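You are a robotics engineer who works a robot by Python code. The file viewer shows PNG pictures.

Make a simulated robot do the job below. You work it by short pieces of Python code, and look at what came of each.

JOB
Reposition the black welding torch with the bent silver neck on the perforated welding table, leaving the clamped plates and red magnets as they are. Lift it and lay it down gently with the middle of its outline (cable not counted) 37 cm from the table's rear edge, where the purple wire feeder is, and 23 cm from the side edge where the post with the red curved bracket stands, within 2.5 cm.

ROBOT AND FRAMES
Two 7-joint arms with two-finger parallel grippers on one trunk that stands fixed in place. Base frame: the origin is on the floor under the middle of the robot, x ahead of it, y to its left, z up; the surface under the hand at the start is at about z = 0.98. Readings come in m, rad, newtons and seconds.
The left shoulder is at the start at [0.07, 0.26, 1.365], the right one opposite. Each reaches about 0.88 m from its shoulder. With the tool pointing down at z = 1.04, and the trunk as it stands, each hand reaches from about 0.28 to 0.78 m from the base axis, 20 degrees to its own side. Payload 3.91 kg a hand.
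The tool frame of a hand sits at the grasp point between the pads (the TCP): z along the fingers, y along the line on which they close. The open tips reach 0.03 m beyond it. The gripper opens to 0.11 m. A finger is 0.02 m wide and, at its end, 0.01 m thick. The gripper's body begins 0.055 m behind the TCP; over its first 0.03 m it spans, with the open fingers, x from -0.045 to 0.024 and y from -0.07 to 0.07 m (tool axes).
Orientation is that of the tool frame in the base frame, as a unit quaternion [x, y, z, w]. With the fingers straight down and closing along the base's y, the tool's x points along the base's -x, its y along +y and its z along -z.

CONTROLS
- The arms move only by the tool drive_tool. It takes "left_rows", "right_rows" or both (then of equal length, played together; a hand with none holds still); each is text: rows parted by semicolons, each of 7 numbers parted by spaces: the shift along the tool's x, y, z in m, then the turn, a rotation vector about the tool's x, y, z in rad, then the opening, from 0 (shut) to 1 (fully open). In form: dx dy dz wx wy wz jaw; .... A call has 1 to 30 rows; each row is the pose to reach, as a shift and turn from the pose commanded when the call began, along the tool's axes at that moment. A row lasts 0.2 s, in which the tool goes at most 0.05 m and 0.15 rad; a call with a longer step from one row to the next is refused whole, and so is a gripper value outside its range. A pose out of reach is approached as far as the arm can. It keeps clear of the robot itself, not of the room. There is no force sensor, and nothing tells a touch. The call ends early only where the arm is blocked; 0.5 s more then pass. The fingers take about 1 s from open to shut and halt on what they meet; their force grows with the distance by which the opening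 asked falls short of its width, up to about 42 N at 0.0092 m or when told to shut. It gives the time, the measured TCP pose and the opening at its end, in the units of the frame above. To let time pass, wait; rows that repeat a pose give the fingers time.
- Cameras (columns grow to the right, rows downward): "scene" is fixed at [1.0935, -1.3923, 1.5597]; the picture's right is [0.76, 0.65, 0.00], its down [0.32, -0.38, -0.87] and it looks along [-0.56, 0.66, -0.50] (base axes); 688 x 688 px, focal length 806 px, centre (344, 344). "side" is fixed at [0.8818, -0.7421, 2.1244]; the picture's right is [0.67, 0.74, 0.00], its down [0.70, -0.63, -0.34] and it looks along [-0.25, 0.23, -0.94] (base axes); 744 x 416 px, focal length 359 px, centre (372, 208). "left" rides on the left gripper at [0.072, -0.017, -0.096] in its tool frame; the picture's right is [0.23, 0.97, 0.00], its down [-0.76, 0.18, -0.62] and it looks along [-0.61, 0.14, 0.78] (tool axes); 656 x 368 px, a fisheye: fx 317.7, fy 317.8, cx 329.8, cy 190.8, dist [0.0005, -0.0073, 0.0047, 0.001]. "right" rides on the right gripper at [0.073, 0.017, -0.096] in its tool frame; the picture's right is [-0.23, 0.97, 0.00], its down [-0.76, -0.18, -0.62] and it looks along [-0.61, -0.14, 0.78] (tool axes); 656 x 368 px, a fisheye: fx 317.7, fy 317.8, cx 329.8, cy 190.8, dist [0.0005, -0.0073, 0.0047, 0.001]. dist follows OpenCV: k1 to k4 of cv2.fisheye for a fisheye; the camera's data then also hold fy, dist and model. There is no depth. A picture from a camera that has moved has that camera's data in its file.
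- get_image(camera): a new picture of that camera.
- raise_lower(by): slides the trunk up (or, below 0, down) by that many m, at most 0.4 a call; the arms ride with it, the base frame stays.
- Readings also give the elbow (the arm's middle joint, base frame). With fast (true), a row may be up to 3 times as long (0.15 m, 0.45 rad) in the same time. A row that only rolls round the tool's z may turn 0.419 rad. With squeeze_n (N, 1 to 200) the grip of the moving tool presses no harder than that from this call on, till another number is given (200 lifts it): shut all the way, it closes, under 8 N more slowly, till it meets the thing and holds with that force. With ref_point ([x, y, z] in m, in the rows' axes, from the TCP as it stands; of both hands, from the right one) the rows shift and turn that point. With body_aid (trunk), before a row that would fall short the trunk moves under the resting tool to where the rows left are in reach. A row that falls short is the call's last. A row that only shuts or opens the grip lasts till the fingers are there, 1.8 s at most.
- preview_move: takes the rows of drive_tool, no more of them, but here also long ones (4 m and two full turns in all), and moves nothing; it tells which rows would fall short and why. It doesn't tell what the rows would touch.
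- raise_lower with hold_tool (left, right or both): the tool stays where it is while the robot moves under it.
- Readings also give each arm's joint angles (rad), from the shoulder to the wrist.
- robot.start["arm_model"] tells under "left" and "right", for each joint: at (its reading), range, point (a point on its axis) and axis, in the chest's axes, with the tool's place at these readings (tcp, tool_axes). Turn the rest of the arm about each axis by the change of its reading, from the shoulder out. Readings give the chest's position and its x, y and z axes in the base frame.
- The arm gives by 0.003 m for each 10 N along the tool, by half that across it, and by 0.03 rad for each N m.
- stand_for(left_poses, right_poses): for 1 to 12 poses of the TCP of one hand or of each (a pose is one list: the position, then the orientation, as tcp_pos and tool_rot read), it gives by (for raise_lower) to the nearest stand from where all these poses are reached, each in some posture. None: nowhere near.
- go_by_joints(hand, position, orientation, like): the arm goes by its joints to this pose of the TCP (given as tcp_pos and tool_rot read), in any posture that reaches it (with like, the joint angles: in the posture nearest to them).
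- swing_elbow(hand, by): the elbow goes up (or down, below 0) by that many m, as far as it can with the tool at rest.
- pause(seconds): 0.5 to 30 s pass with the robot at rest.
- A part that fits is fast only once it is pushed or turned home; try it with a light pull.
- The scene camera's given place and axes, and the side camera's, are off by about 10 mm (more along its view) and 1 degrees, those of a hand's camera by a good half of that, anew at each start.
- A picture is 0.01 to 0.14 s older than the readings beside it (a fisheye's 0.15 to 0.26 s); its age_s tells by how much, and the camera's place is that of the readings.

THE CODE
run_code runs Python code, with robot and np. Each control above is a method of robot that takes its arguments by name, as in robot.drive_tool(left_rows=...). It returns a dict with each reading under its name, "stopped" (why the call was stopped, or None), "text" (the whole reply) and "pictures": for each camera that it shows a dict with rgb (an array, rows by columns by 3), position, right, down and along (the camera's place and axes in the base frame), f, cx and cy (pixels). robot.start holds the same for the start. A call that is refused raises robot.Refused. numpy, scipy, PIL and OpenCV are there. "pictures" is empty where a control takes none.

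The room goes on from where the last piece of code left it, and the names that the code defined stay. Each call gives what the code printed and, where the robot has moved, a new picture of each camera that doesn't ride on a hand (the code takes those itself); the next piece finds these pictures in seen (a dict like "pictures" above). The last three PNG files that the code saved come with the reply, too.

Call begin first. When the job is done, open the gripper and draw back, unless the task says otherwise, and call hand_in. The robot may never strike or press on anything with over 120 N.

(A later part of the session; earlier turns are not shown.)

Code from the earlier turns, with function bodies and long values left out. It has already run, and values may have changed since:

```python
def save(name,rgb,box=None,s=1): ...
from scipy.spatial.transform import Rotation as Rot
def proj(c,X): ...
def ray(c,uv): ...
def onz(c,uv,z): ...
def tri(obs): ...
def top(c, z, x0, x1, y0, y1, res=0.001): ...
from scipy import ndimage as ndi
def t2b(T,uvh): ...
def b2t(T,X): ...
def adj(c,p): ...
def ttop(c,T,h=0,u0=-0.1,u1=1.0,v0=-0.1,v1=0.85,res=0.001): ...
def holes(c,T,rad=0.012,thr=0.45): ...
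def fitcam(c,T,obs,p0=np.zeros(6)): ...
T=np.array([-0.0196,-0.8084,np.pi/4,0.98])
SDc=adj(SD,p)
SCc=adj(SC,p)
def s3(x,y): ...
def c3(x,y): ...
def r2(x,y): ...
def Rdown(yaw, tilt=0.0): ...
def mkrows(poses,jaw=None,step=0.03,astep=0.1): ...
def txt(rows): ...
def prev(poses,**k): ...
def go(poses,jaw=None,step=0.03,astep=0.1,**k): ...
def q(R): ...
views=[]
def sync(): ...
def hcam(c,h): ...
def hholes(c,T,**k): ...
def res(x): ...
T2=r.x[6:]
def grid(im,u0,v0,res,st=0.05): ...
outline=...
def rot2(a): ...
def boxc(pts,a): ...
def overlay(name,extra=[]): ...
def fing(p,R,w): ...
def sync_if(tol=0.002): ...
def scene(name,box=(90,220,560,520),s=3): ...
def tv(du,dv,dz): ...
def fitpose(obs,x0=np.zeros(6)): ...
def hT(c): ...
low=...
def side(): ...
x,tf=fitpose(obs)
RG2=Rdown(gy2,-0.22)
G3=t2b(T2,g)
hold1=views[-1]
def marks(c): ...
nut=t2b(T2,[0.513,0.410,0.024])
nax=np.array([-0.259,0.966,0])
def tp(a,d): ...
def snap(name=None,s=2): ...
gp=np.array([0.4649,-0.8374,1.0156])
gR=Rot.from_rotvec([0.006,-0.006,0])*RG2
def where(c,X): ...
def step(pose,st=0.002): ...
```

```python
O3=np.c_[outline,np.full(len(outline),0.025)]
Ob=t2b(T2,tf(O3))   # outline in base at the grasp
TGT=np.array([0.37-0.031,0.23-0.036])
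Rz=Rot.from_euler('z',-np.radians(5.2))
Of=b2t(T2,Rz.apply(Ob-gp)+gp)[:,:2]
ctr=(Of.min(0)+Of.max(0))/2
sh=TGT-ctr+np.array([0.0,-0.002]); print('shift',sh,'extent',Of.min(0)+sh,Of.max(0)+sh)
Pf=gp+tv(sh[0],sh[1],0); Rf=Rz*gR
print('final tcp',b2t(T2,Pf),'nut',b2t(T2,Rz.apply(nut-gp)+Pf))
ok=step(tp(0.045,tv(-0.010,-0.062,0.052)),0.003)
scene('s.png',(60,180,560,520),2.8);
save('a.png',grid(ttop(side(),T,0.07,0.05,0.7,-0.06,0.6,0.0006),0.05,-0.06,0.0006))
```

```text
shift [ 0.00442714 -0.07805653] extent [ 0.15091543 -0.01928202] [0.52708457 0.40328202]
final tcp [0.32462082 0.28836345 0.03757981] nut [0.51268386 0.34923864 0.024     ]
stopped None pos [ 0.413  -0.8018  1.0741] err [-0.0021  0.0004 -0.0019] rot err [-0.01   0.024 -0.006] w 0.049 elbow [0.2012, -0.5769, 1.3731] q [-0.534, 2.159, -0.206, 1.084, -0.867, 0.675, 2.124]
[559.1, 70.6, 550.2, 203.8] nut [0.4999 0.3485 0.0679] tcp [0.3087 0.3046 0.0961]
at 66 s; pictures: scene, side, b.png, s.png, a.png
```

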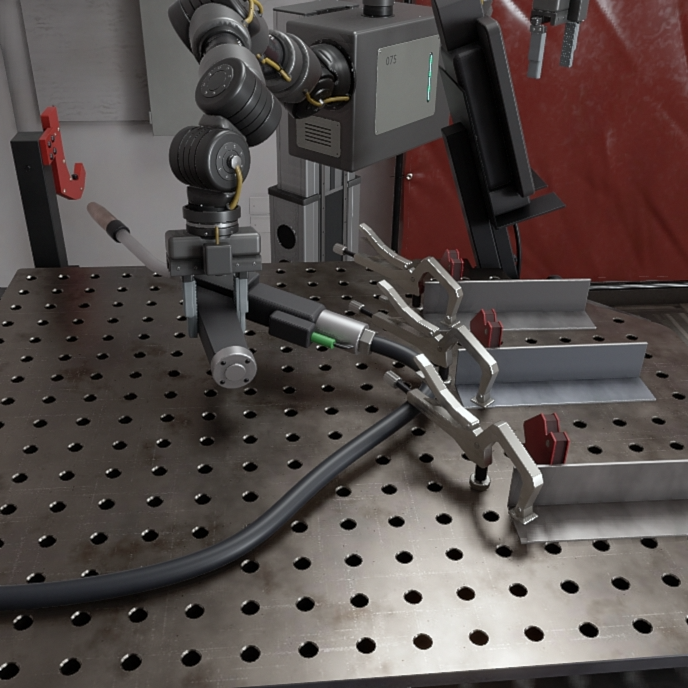

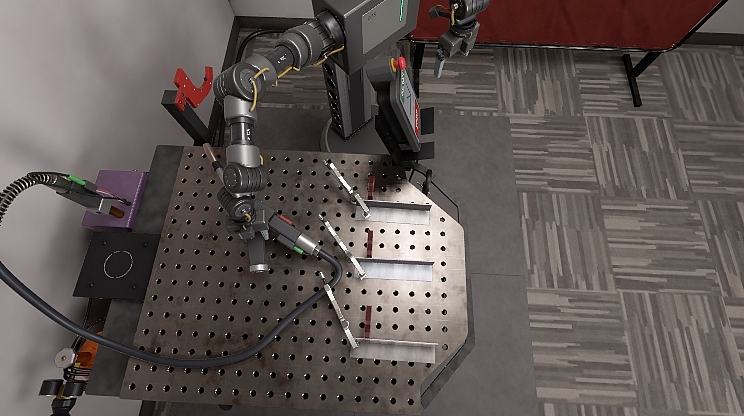

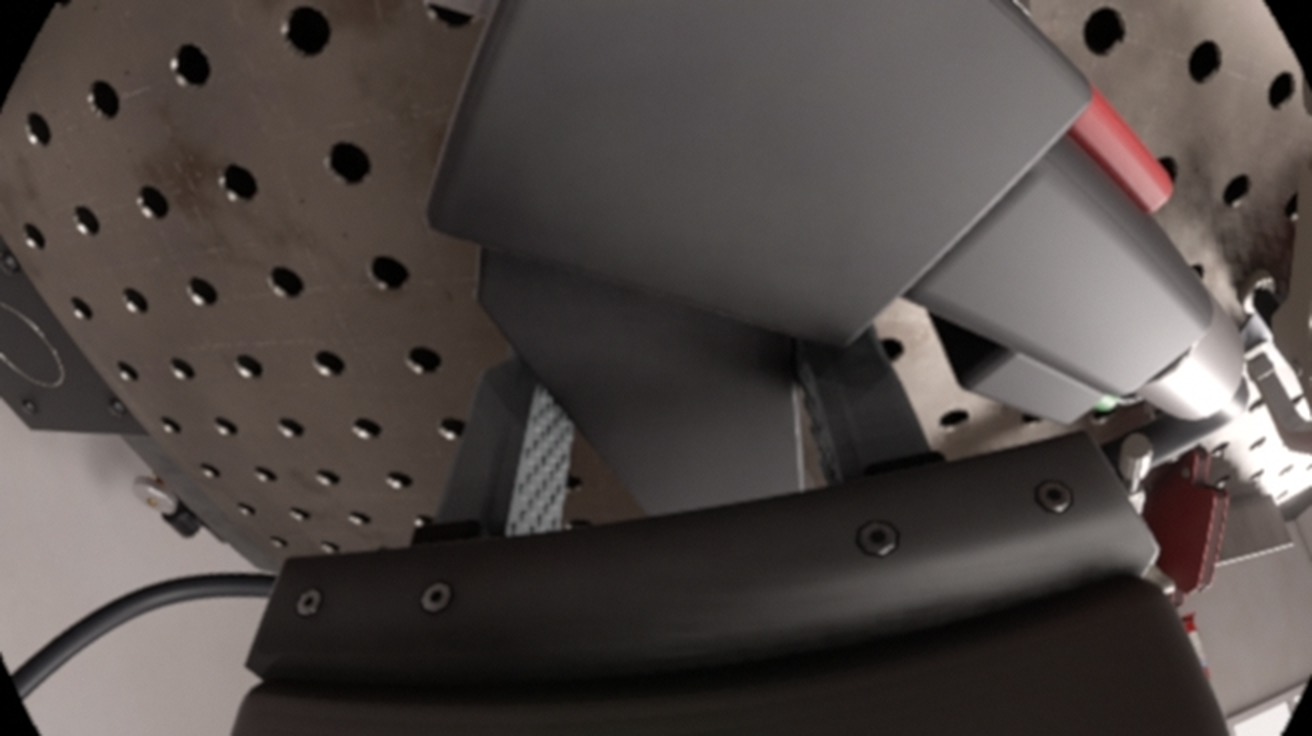

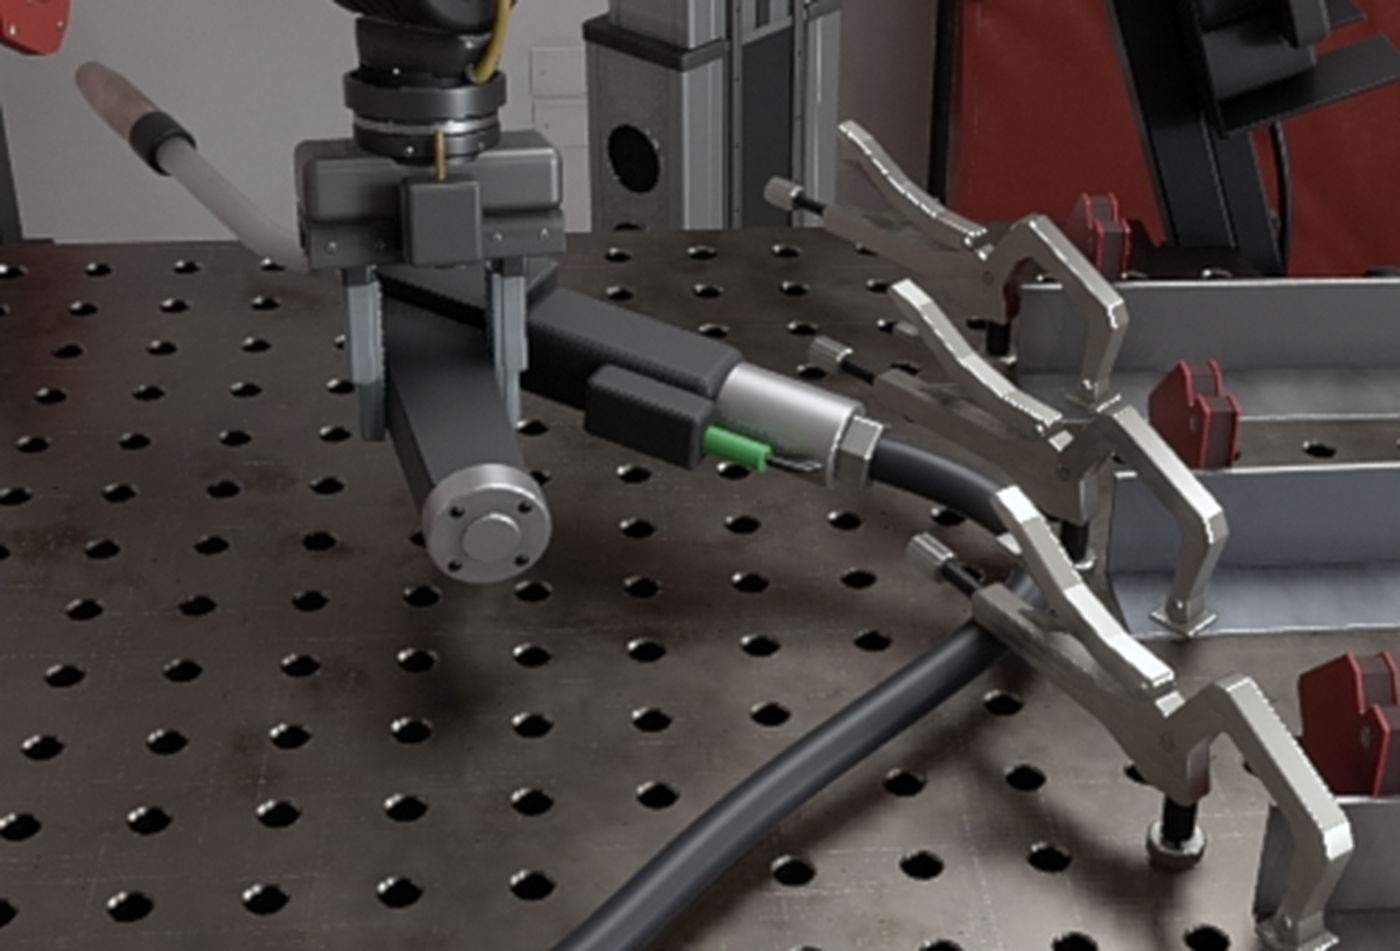

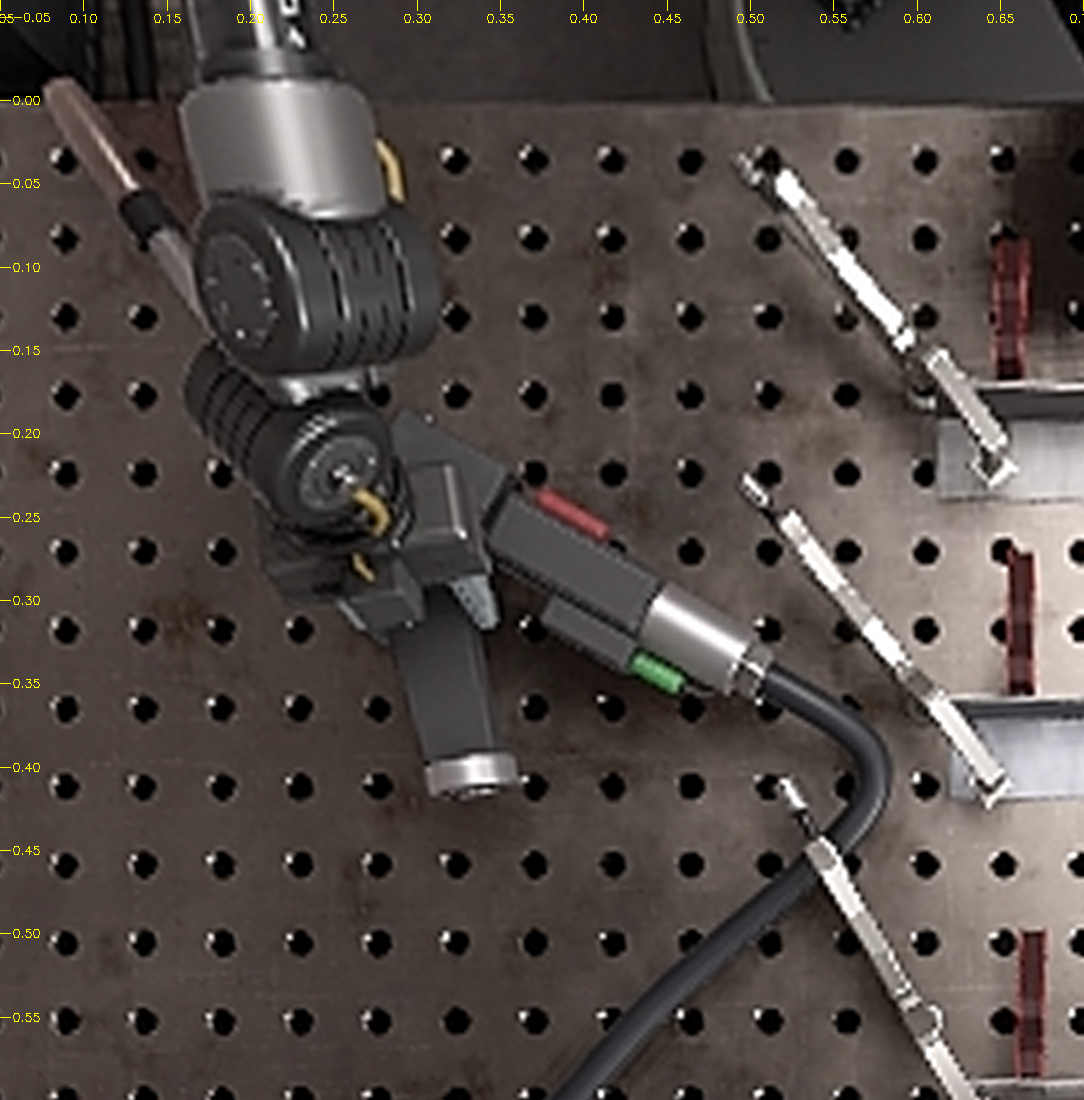

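```python
step(tp(0.03,tv(-0.008,-0.064,0.033)),0.003)
scene('s.png',(90,180,560,480),3);
save('a.png',side()['rgb'],(180,130,380,330),6)
```

```text
stopped None pos [ 0.4119 -0.7982  1.0528] err [-0.0029  0.0012 -0.0014] rot err [-0.002 -0.003 -0.003] w 0.049 elbow [0.1849, -0.5913, 1.3605] q [-0.501, 2.103, -0.19, 1.127, -0.845, 0.609, 2.135]
[560.0, 73.1, 550.4, 203.1] nut [0.5028 0.3456 0.054 ] tcp [0.3107 0.3016 0.0746]
at 69 s; pictures: scene, side, b.png, s.png, a.png
```

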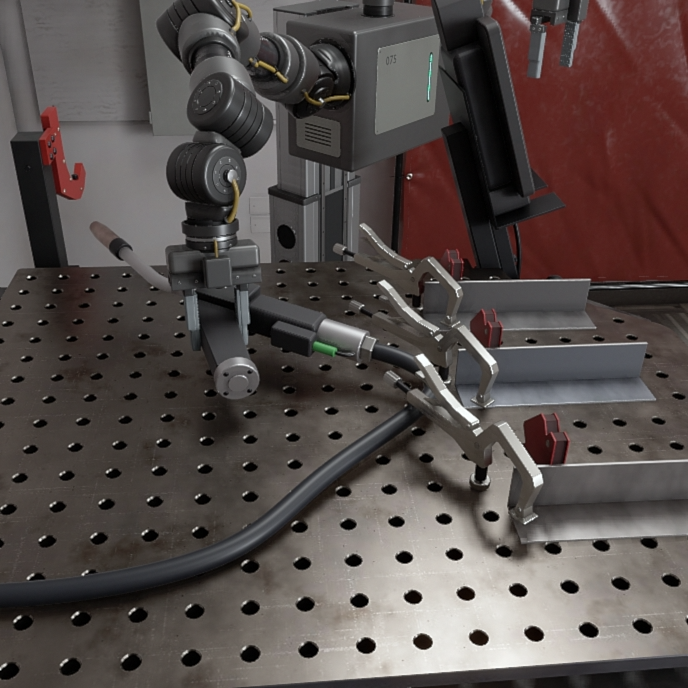

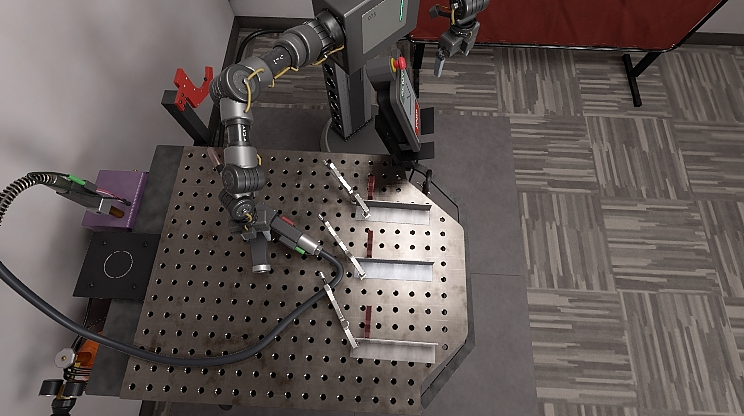

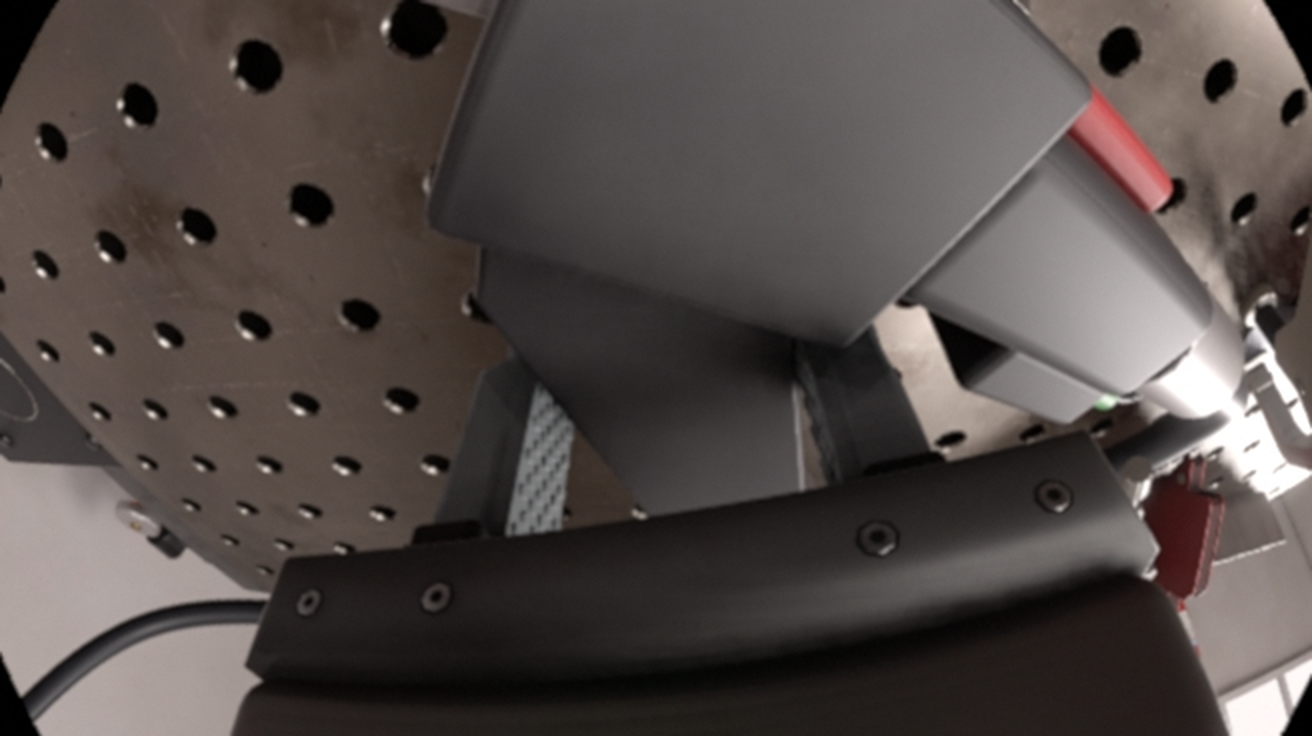

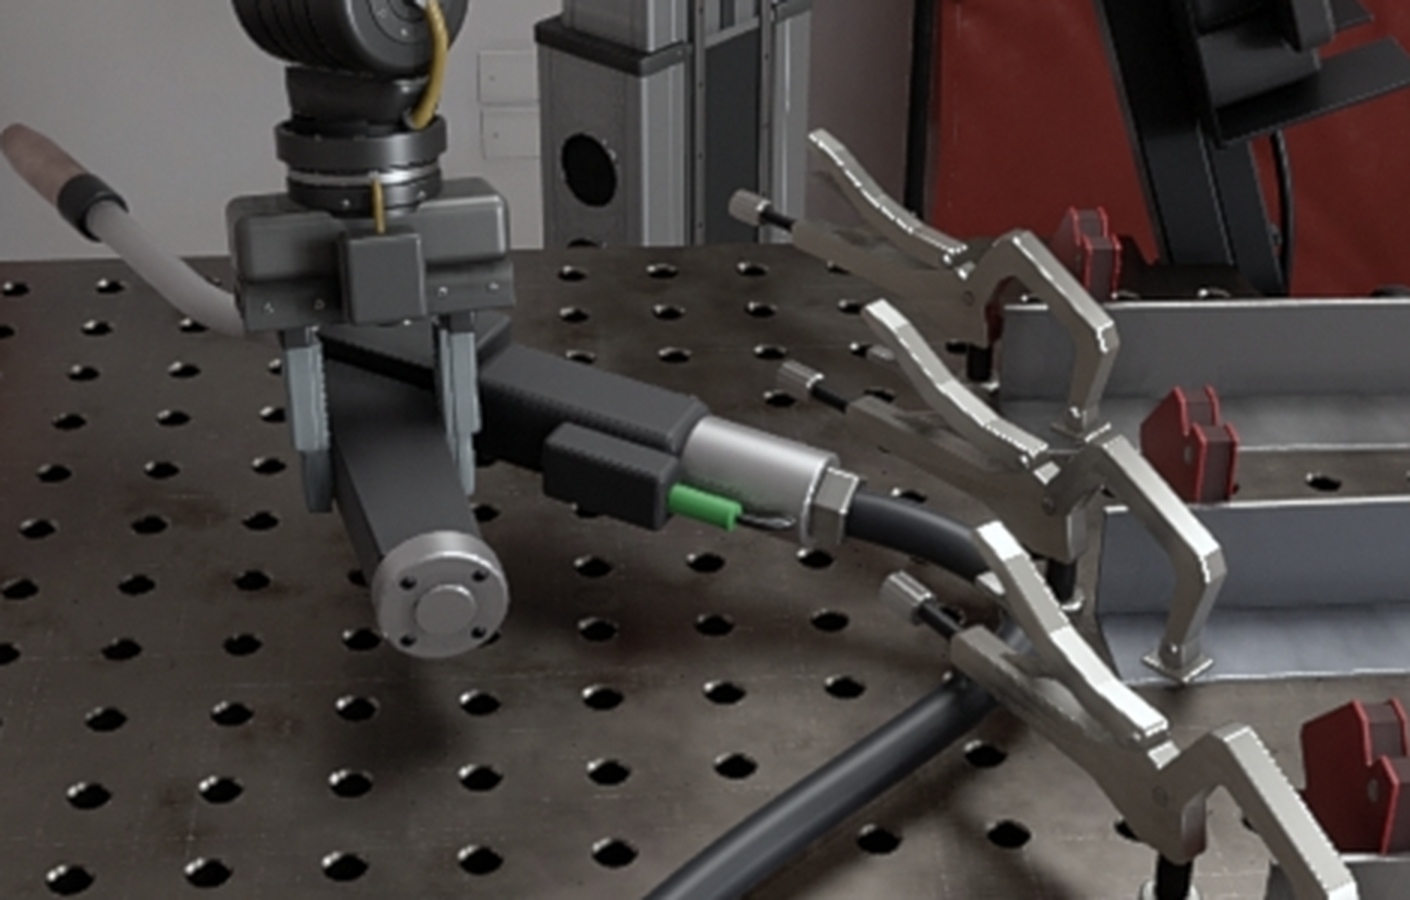

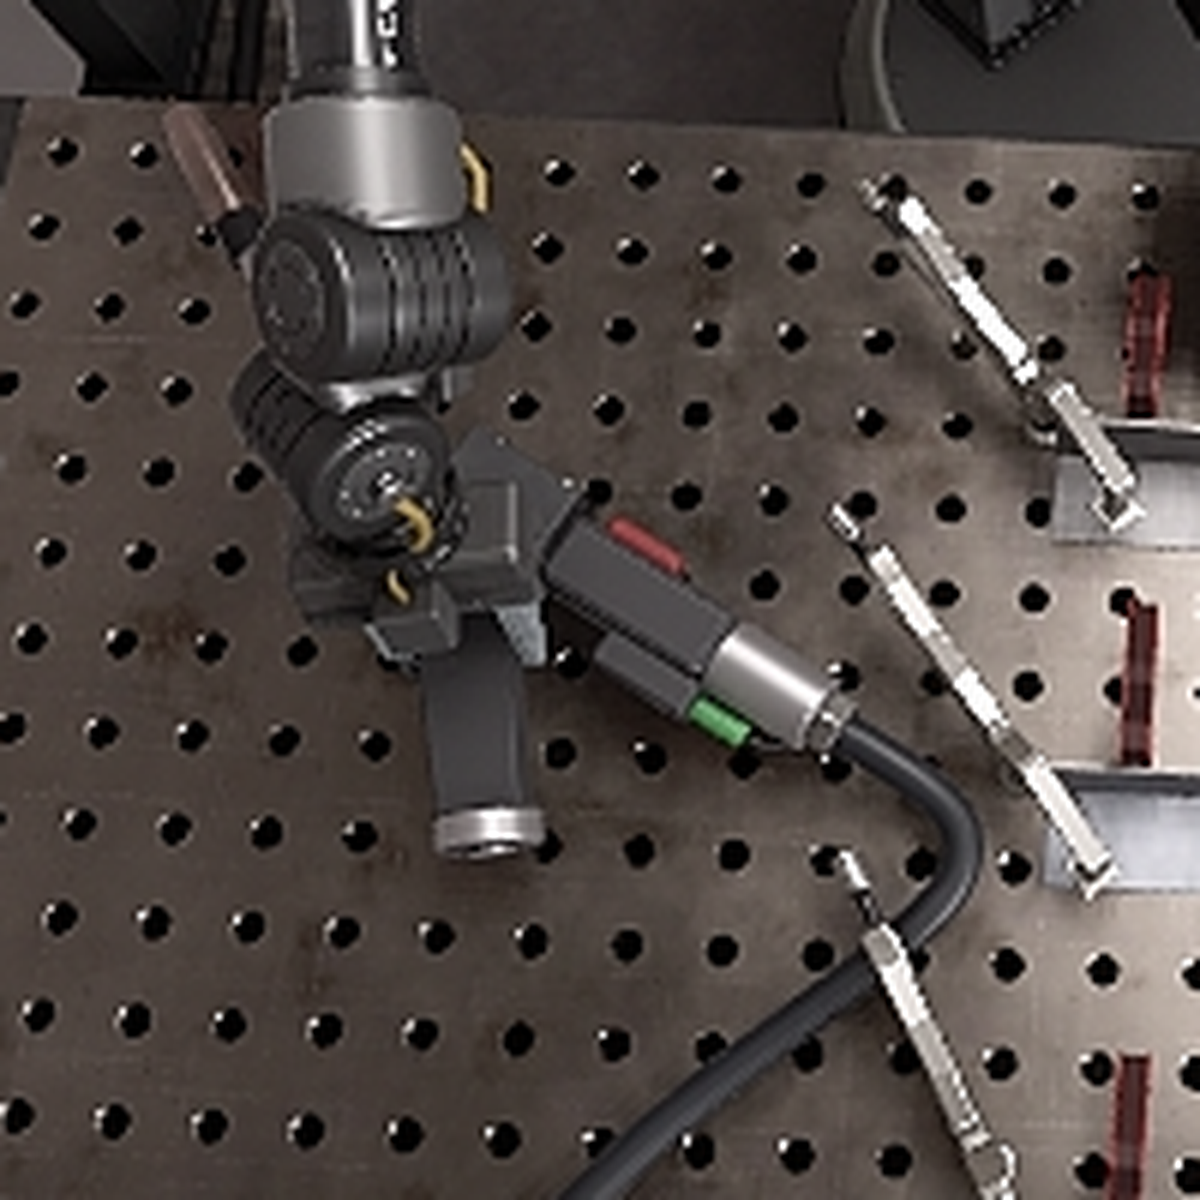

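```python
def c3b(x,y): return (90+(x+.5)/3-.5,180+(y+.5)/3-.5)
def s6(x,y): return (180+(x+.5)/6-.5,130+(y+.5)/6-.5)
cur=views[-1]; h1=hT(cur)
obs=[(SCc,'tip',c3b(13,135),1),(SCc,'flange',c3b(446,608),1),(SCc,'green',c3b(703,505),1),(SCc,'collar',c3b(91,205),1),
(SDc,'tip',s6(182,117),1),(SDc,'green',s6(719,722),1),(SDc,'flange',s6(490,854),1),
(h1,'hB',r2(1091,95),.4),(h1,'hC',r2(845,346),.4),(h1,'hD',r2(429,226),.4),(h1,'hT',r2(1163,198),.4)]
x2,tf2=fitpose(obs,np.array([-0.07,0.03,0.03,0,0,0])); print(np.round(x2,4))
for k,v in low.items(): print(k,np.round(tf2(np.array(v)),4))
# desired torch pose: level, turned 4 deg from the start
Rt_now=Rot.from_rotvec(x2[3:]); Rt_des=Rot.from_euler('z',-np.radians(4))
c0=np.array([0.341,0.393,0.03]); c0now=t2b(T2,tf2(c0))
dR=Rt_des*Rt_now.inv()
Of=b2t(T2,Rt_des.apply(t2b(T2,O3)-t2b(T2,c0))+t2b(T2,c0))[:,:2]
sh=TGT-(Of.min(0)+Of.max(0))/2+np.array([0,-0.002])
c0des=t2b(T2,c0+np.r_[sh,0])
Pf=dR.apply(cur['tp']-c0now)+c0des; Rf=dR*cur['tR']
print('dR',dR.as_rotvec(),'final tcp',b2t(T2,Pf),'extent',Of.min(0)+sh,Of.max(0)+sh)
```

```text
res [ 0.9  0.6  0.7  0.5  1.8 -1.3  1.1 -1.1 -0.5 -0.4  0.5 -0.3  0.3  0.1
 -0.8 -0.4 -0.2  0.6 -0.8  0.3 -1.1 -0.1]
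[-0.0727  0.0368  0.0361  0.0148  0.08    0.0357]
A0 [0.3077 0.194  0.0444]
B0 [0.3657 0.2264 0.0395]
C0 [0.3379 0.2761 0.0376]
D0 [0.2798 0.2439 0.0424]
fl0 [0.3361 0.3996 0.0294]
cyl0 [0.4888 0.3291 0.0289]
tip0 [0.1195 0.0296 0.0843]
dR [-0.0175502  -0.07944284 -0.10546168] final tcp [0.32333621 0.28911016 0.03730971] extent [ 0.15082262 -0.01924262] [0.52717738 0.40324262]
at 69 s; pictures: none, as the robot has not moved
```

```python
hold1=cur; gp=cur['tp'].copy(); gR=cur['tR']; nut=t2b(T2,tf2(np.array([0.530,0.423,0.024])))
lowb={k:t2b(T2,tf2(np.array(v))) for k,v in low.items()}
def heights(c): return {k:round(float(where(c,v)[2]),4) for k,v in lowb.items()}
step((Pf+[0,0,0.02],Rf),0.002); print(heights(views[-1]))
scene('s.png',(90,180,560,480),3);
save('a.png',grid(ttop(side(),T,0.045,0.05,0.7,-0.06,0.6,0.0006),0.05,-0.06,0.0006))
```

```text
stopped None pos [ 0.4102 -0.7795  1.0352] err [-0.0023  0.001  -0.0001] rot err [0.008 0.    0.019] w 0.049 elbow [0.1522, -0.6029, 1.3503] q [-0.342, 2.016, -0.19, 1.293, -0.869, 0.403, 2.253]
[559.2, 72.1, 551.2, 202.5] nut [0.5138 0.341  0.0446] tcp [0.3225 0.2867 0.0572]
{'A0': 0.0205, 'B0': 0.0206, 'C0': 0.0202, 'D0': 0.0201, 'fl0': 0.0194, 'cyl0': 0.0226, 'tip0': 0.0406}
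at 73 s; pictures: scene, side, b.png, s.png, a.png
```

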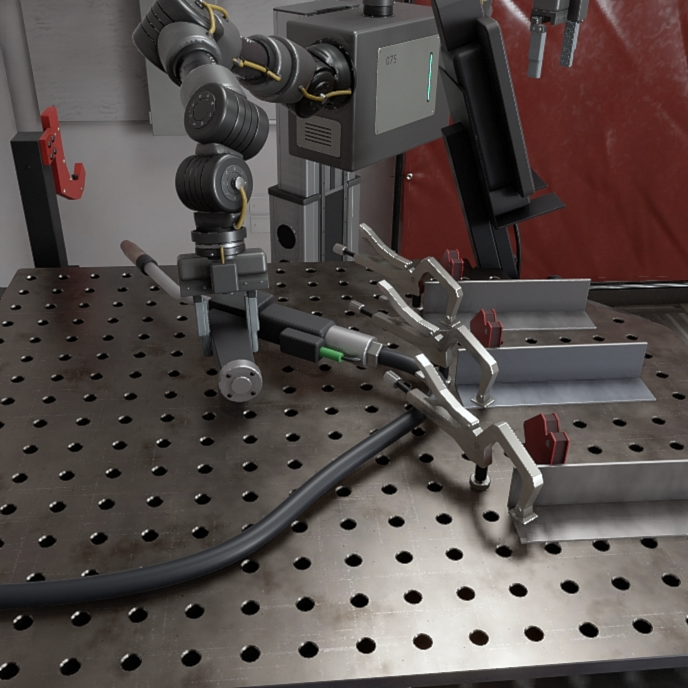

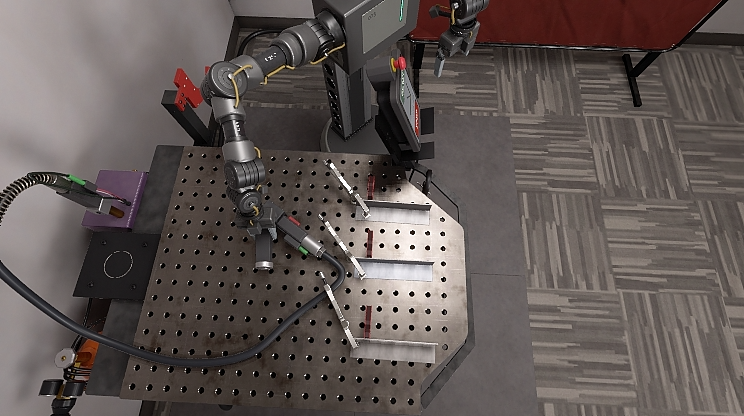

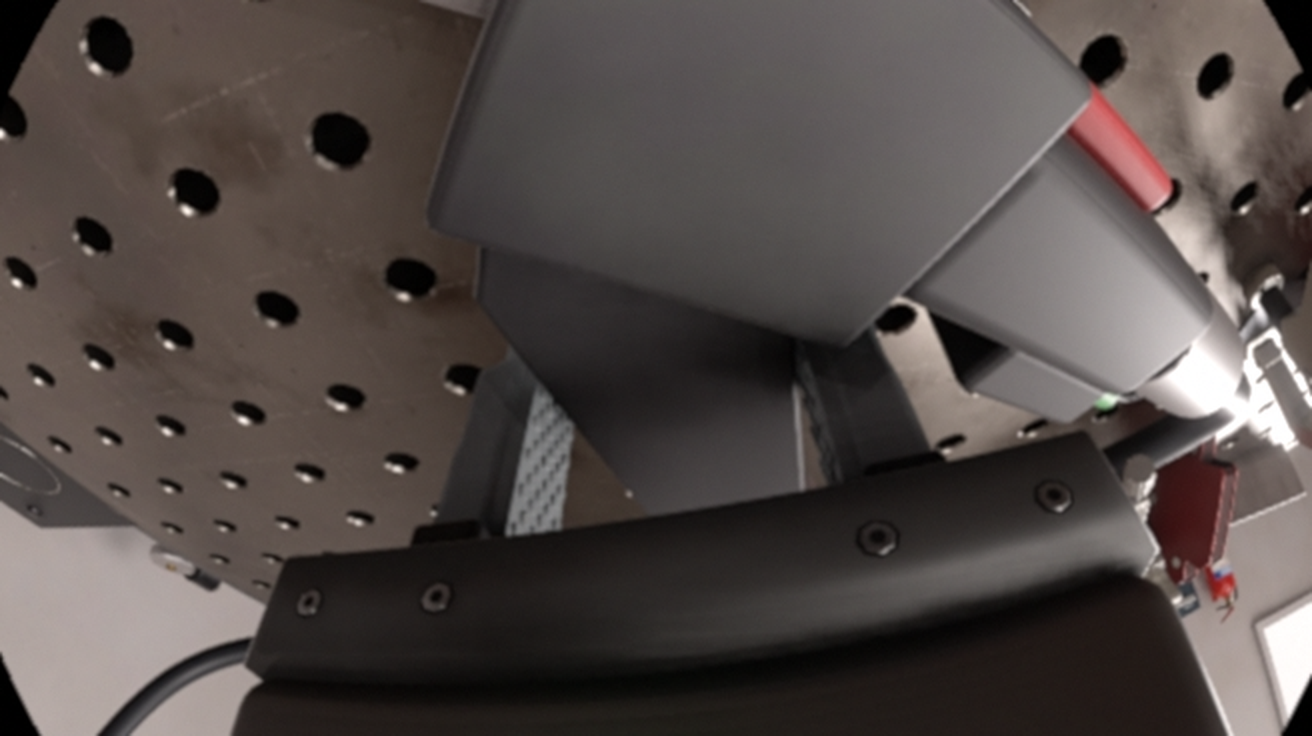

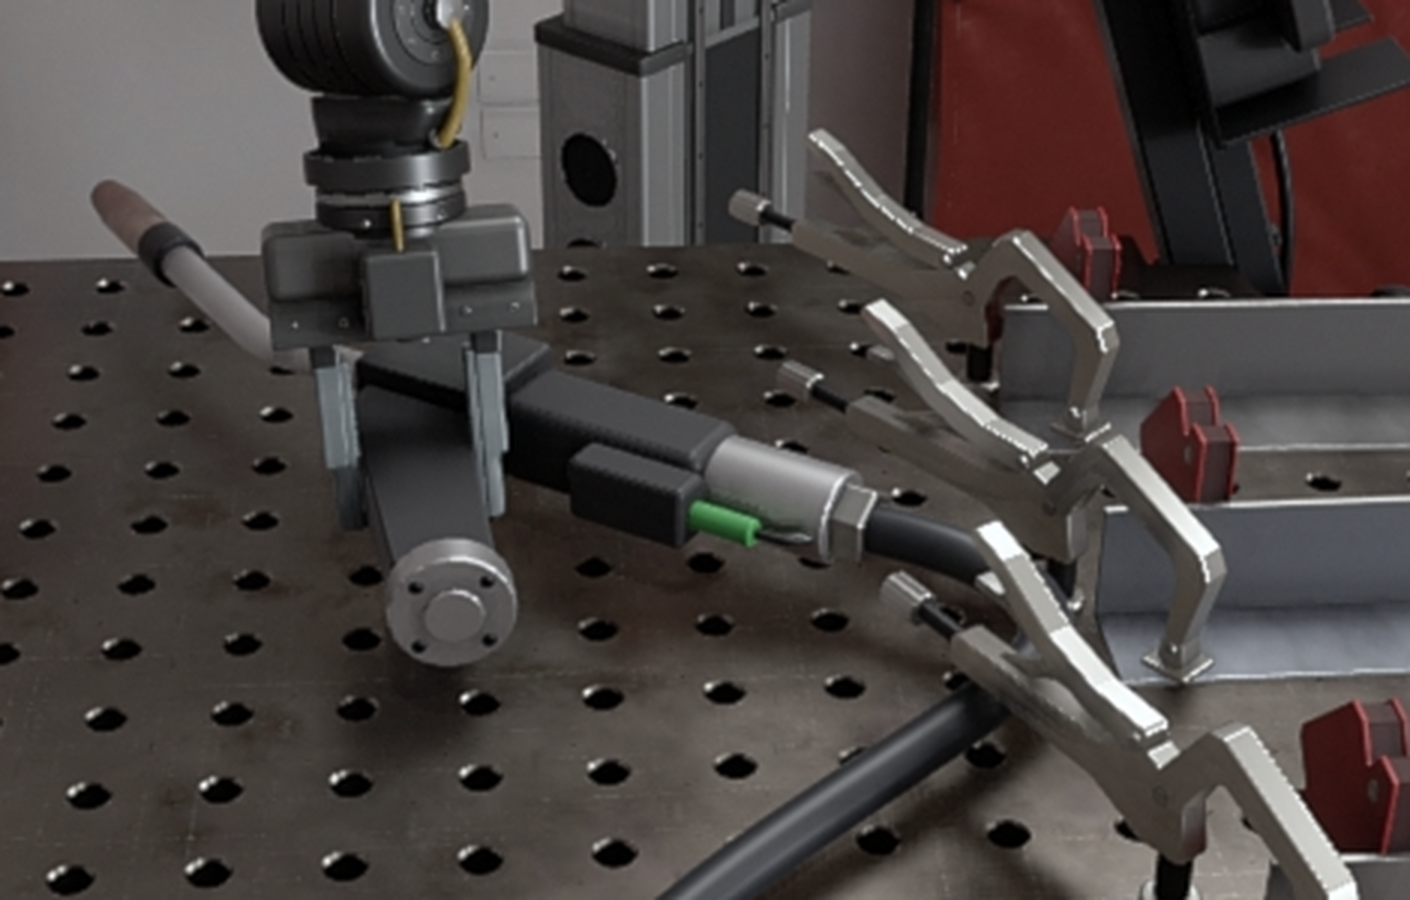

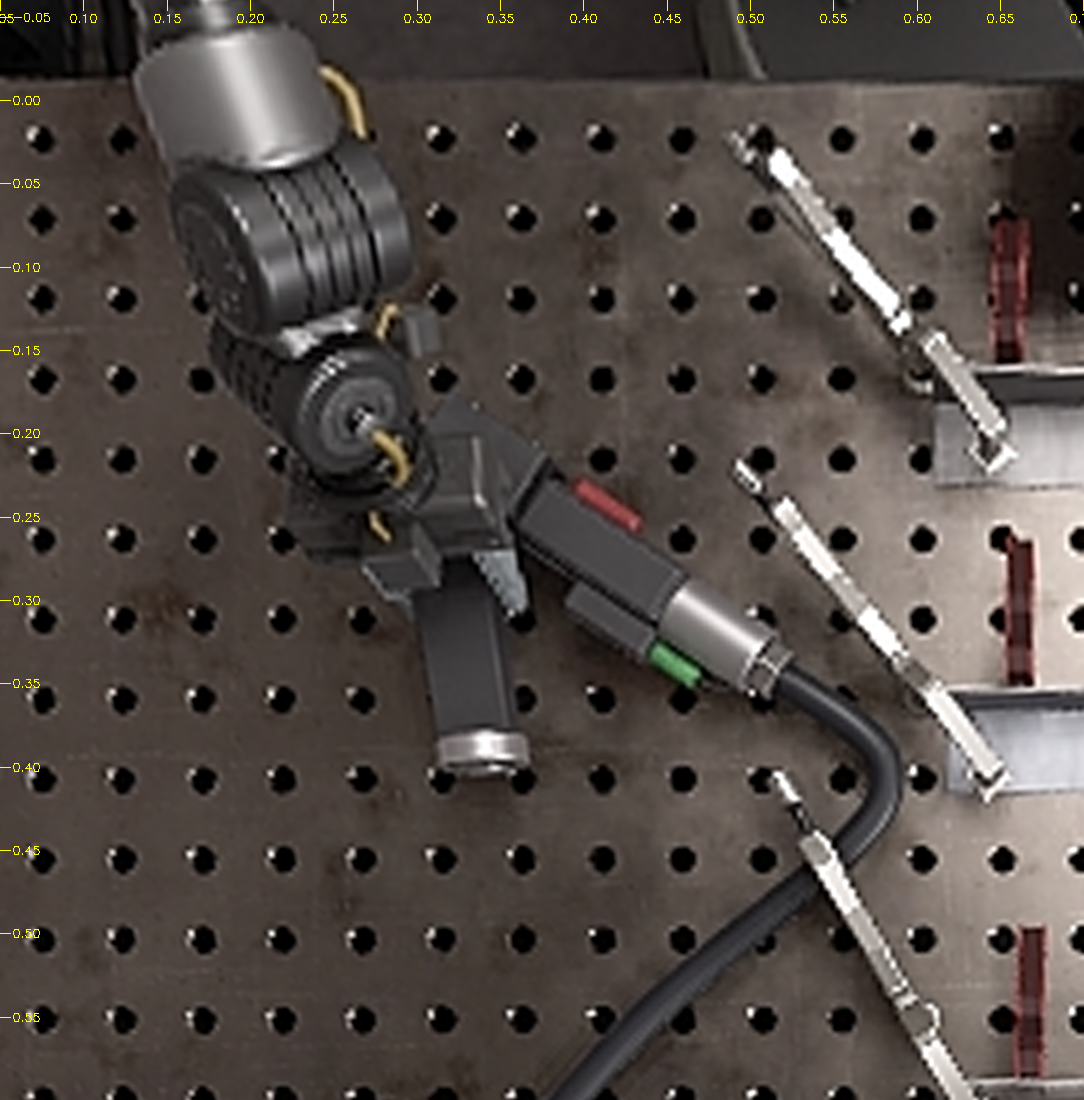

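```python
Pf2=Pf+tv(0.001,0.002,0)
for dz,st in((0.008,0.0015),(0.003,0.0008),(0.0,0.0006)):
    step((Pf2+[0,0,dz],Rf),st); print(heights(views[-1]))
scene('s.png',(90,180,560,480),3);
```

```text
stopped None pos [ 0.4121 -0.7807  1.0232] err [-0.0025  0.0005 -0.0001] rot err [ 0.007 -0.002  0.019] w 0.049 elbow [0.1512, -0.6063, 1.3414] q [-0.37, 1.998, -0.176, 1.293, -0.852, 0.382, 2.258]
[560.6, 74.1, 551.1, 202.3] nut [0.5141 0.3433 0.0328] tcp [0.3228 0.289  0.0452]
{'A0': 0.0083, 'B0': 0.0085, 'C0': 0.0081, 'D0': 0.0079, 'fl0': 0.0076, 'cyl0': 0.0108, 'tip0': 0.0279}
stopped None pos [ 0.4126 -0.7799  1.0185] err [-0.002   0.0013  0.0002] rot err [ 0.004 -0.005  0.019] w 0.049 elbow [0.152, -0.6059, 1.3371] q [-0.37, 1.991, -0.176, 1.3, -0.848, 0.372, 2.262]
[560.7, 74.2, 551.1, 202.1] nut [0.5151 0.3432 0.0285] tcp [0.3238 0.2889 0.0406]
{'A0': 0.0035, 'B0': 0.0039, 'C0': 0.0035, 'D0': 0.0032, 'fl0': 0.0032, 'cyl0': 0.0064, 'tip0': 0.0227}
stopped None pos [ 0.4124 -0.7805  1.0163] err [-0.0022  0.0007  0.001 ] rot err [ 0.003 -0.007  0.019] w 0.049 elbow [0.1533, -0.6088, 1.3397] q [-0.377, 1.986, -0.171, 1.299, -0.843, 0.367, 2.262]
[560.4, 74.5, 551.0, 202.2] nut [0.5142 0.3432 0.0263] tcp [0.3228 0.2891 0.0382]
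{'A0': 0.0007, 'B0': 0.0011, 'C0': 0.001, 'D0': 0.0006, 'fl0': 0.0013, 'cyl0': 0.0042, 'tip0': 0.019}
at 80 s; pictures: scene, side, b.png, s.png
```

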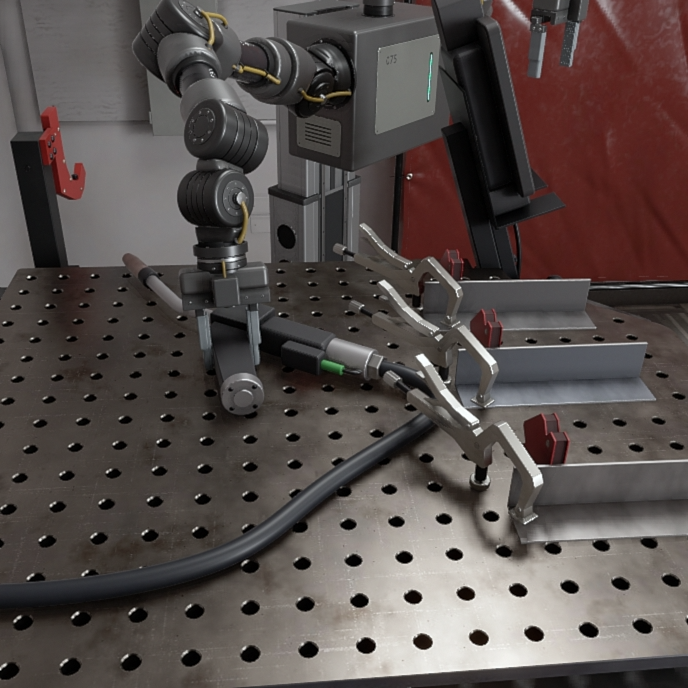

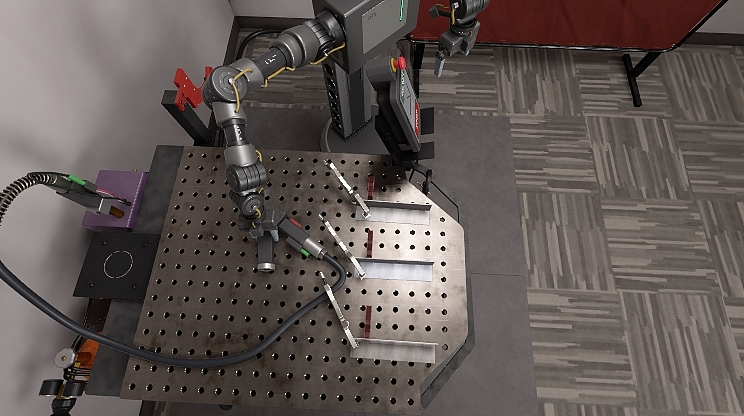

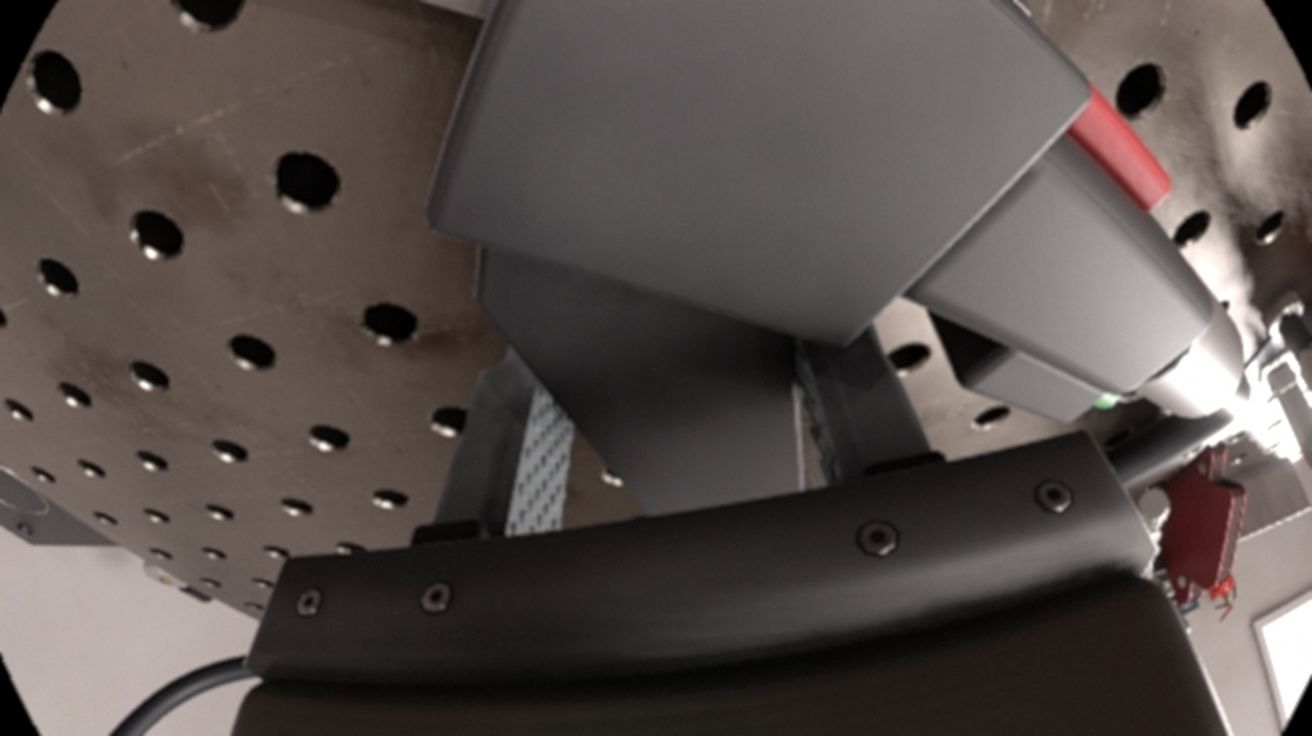

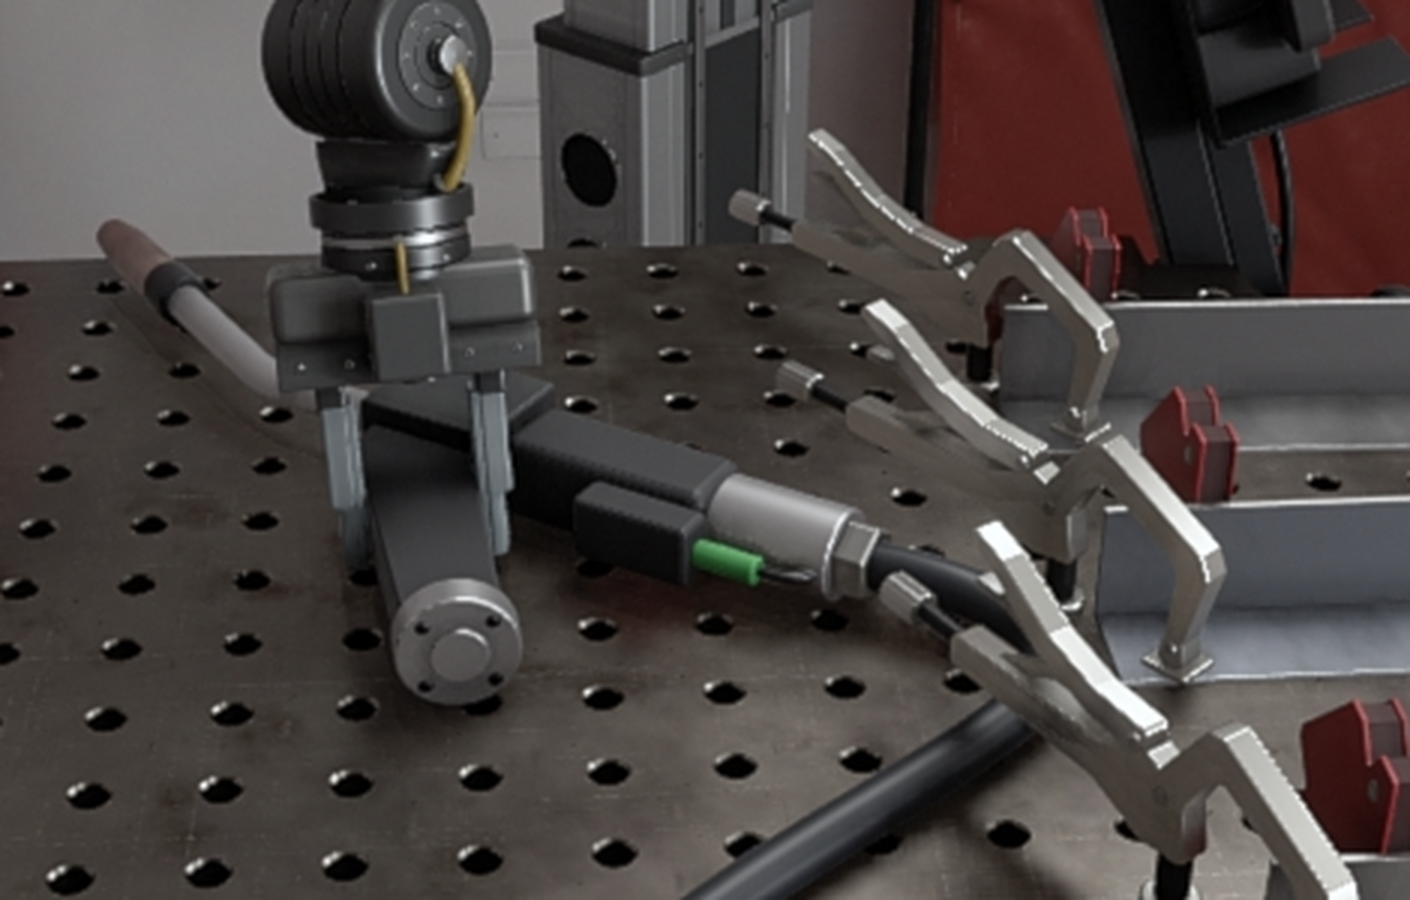

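```python
for dz in(-0.0015,-0.003):
    step((Pf2+[0,0,dz],Rf),0.0005); print(heights(views[-1]))
```

```text
stopped None pos [ 0.4122 -0.7787  1.017 ] err [-0.0024  0.0025  0.0032] rot err [ 0.004 -0.011  0.017] w 0.049 elbow [0.1532, -0.6111, 1.3367] q [-0.372, 1.983, -0.173, 1.299, -0.841, 0.367, 2.26]
[560.4, 73.9, 551.2, 202.5] nut [0.5154 0.3425 0.0281] tcp [0.3242 0.2874 0.039 ]
{'A0': 0.0018, 'B0': 0.0025, 'C0': 0.0021, 'D0': 0.0014, 'fl0': 0.0019, 'cyl0': 0.0059, 'tip0': 0.0196}
stopped None pos [ 0.4119 -0.7784  1.017 ] err [-0.0027  0.0028  0.0047] rot err [ 0.013 -0.01   0.016] w 0.0491 elbow [0.1532, -0.6111, 1.3367] q [-0.375, 1.983, -0.171, 1.297, -0.843, 0.372, 2.262]
[560.3, 73.6, 551.1, 202.6] nut [0.5143 0.3428 0.027 ] tcp [0.3232 0.2874 0.0381]
{'A0': 0.0011, 'B0': 0.0017, 'C0': 0.0012, 'D0': 0.0006, 'fl0': 0.0008, 'cyl0': 0.0048, 'tip0': 0.0193}
at 82 s; pictures: scene, side, b.png
```

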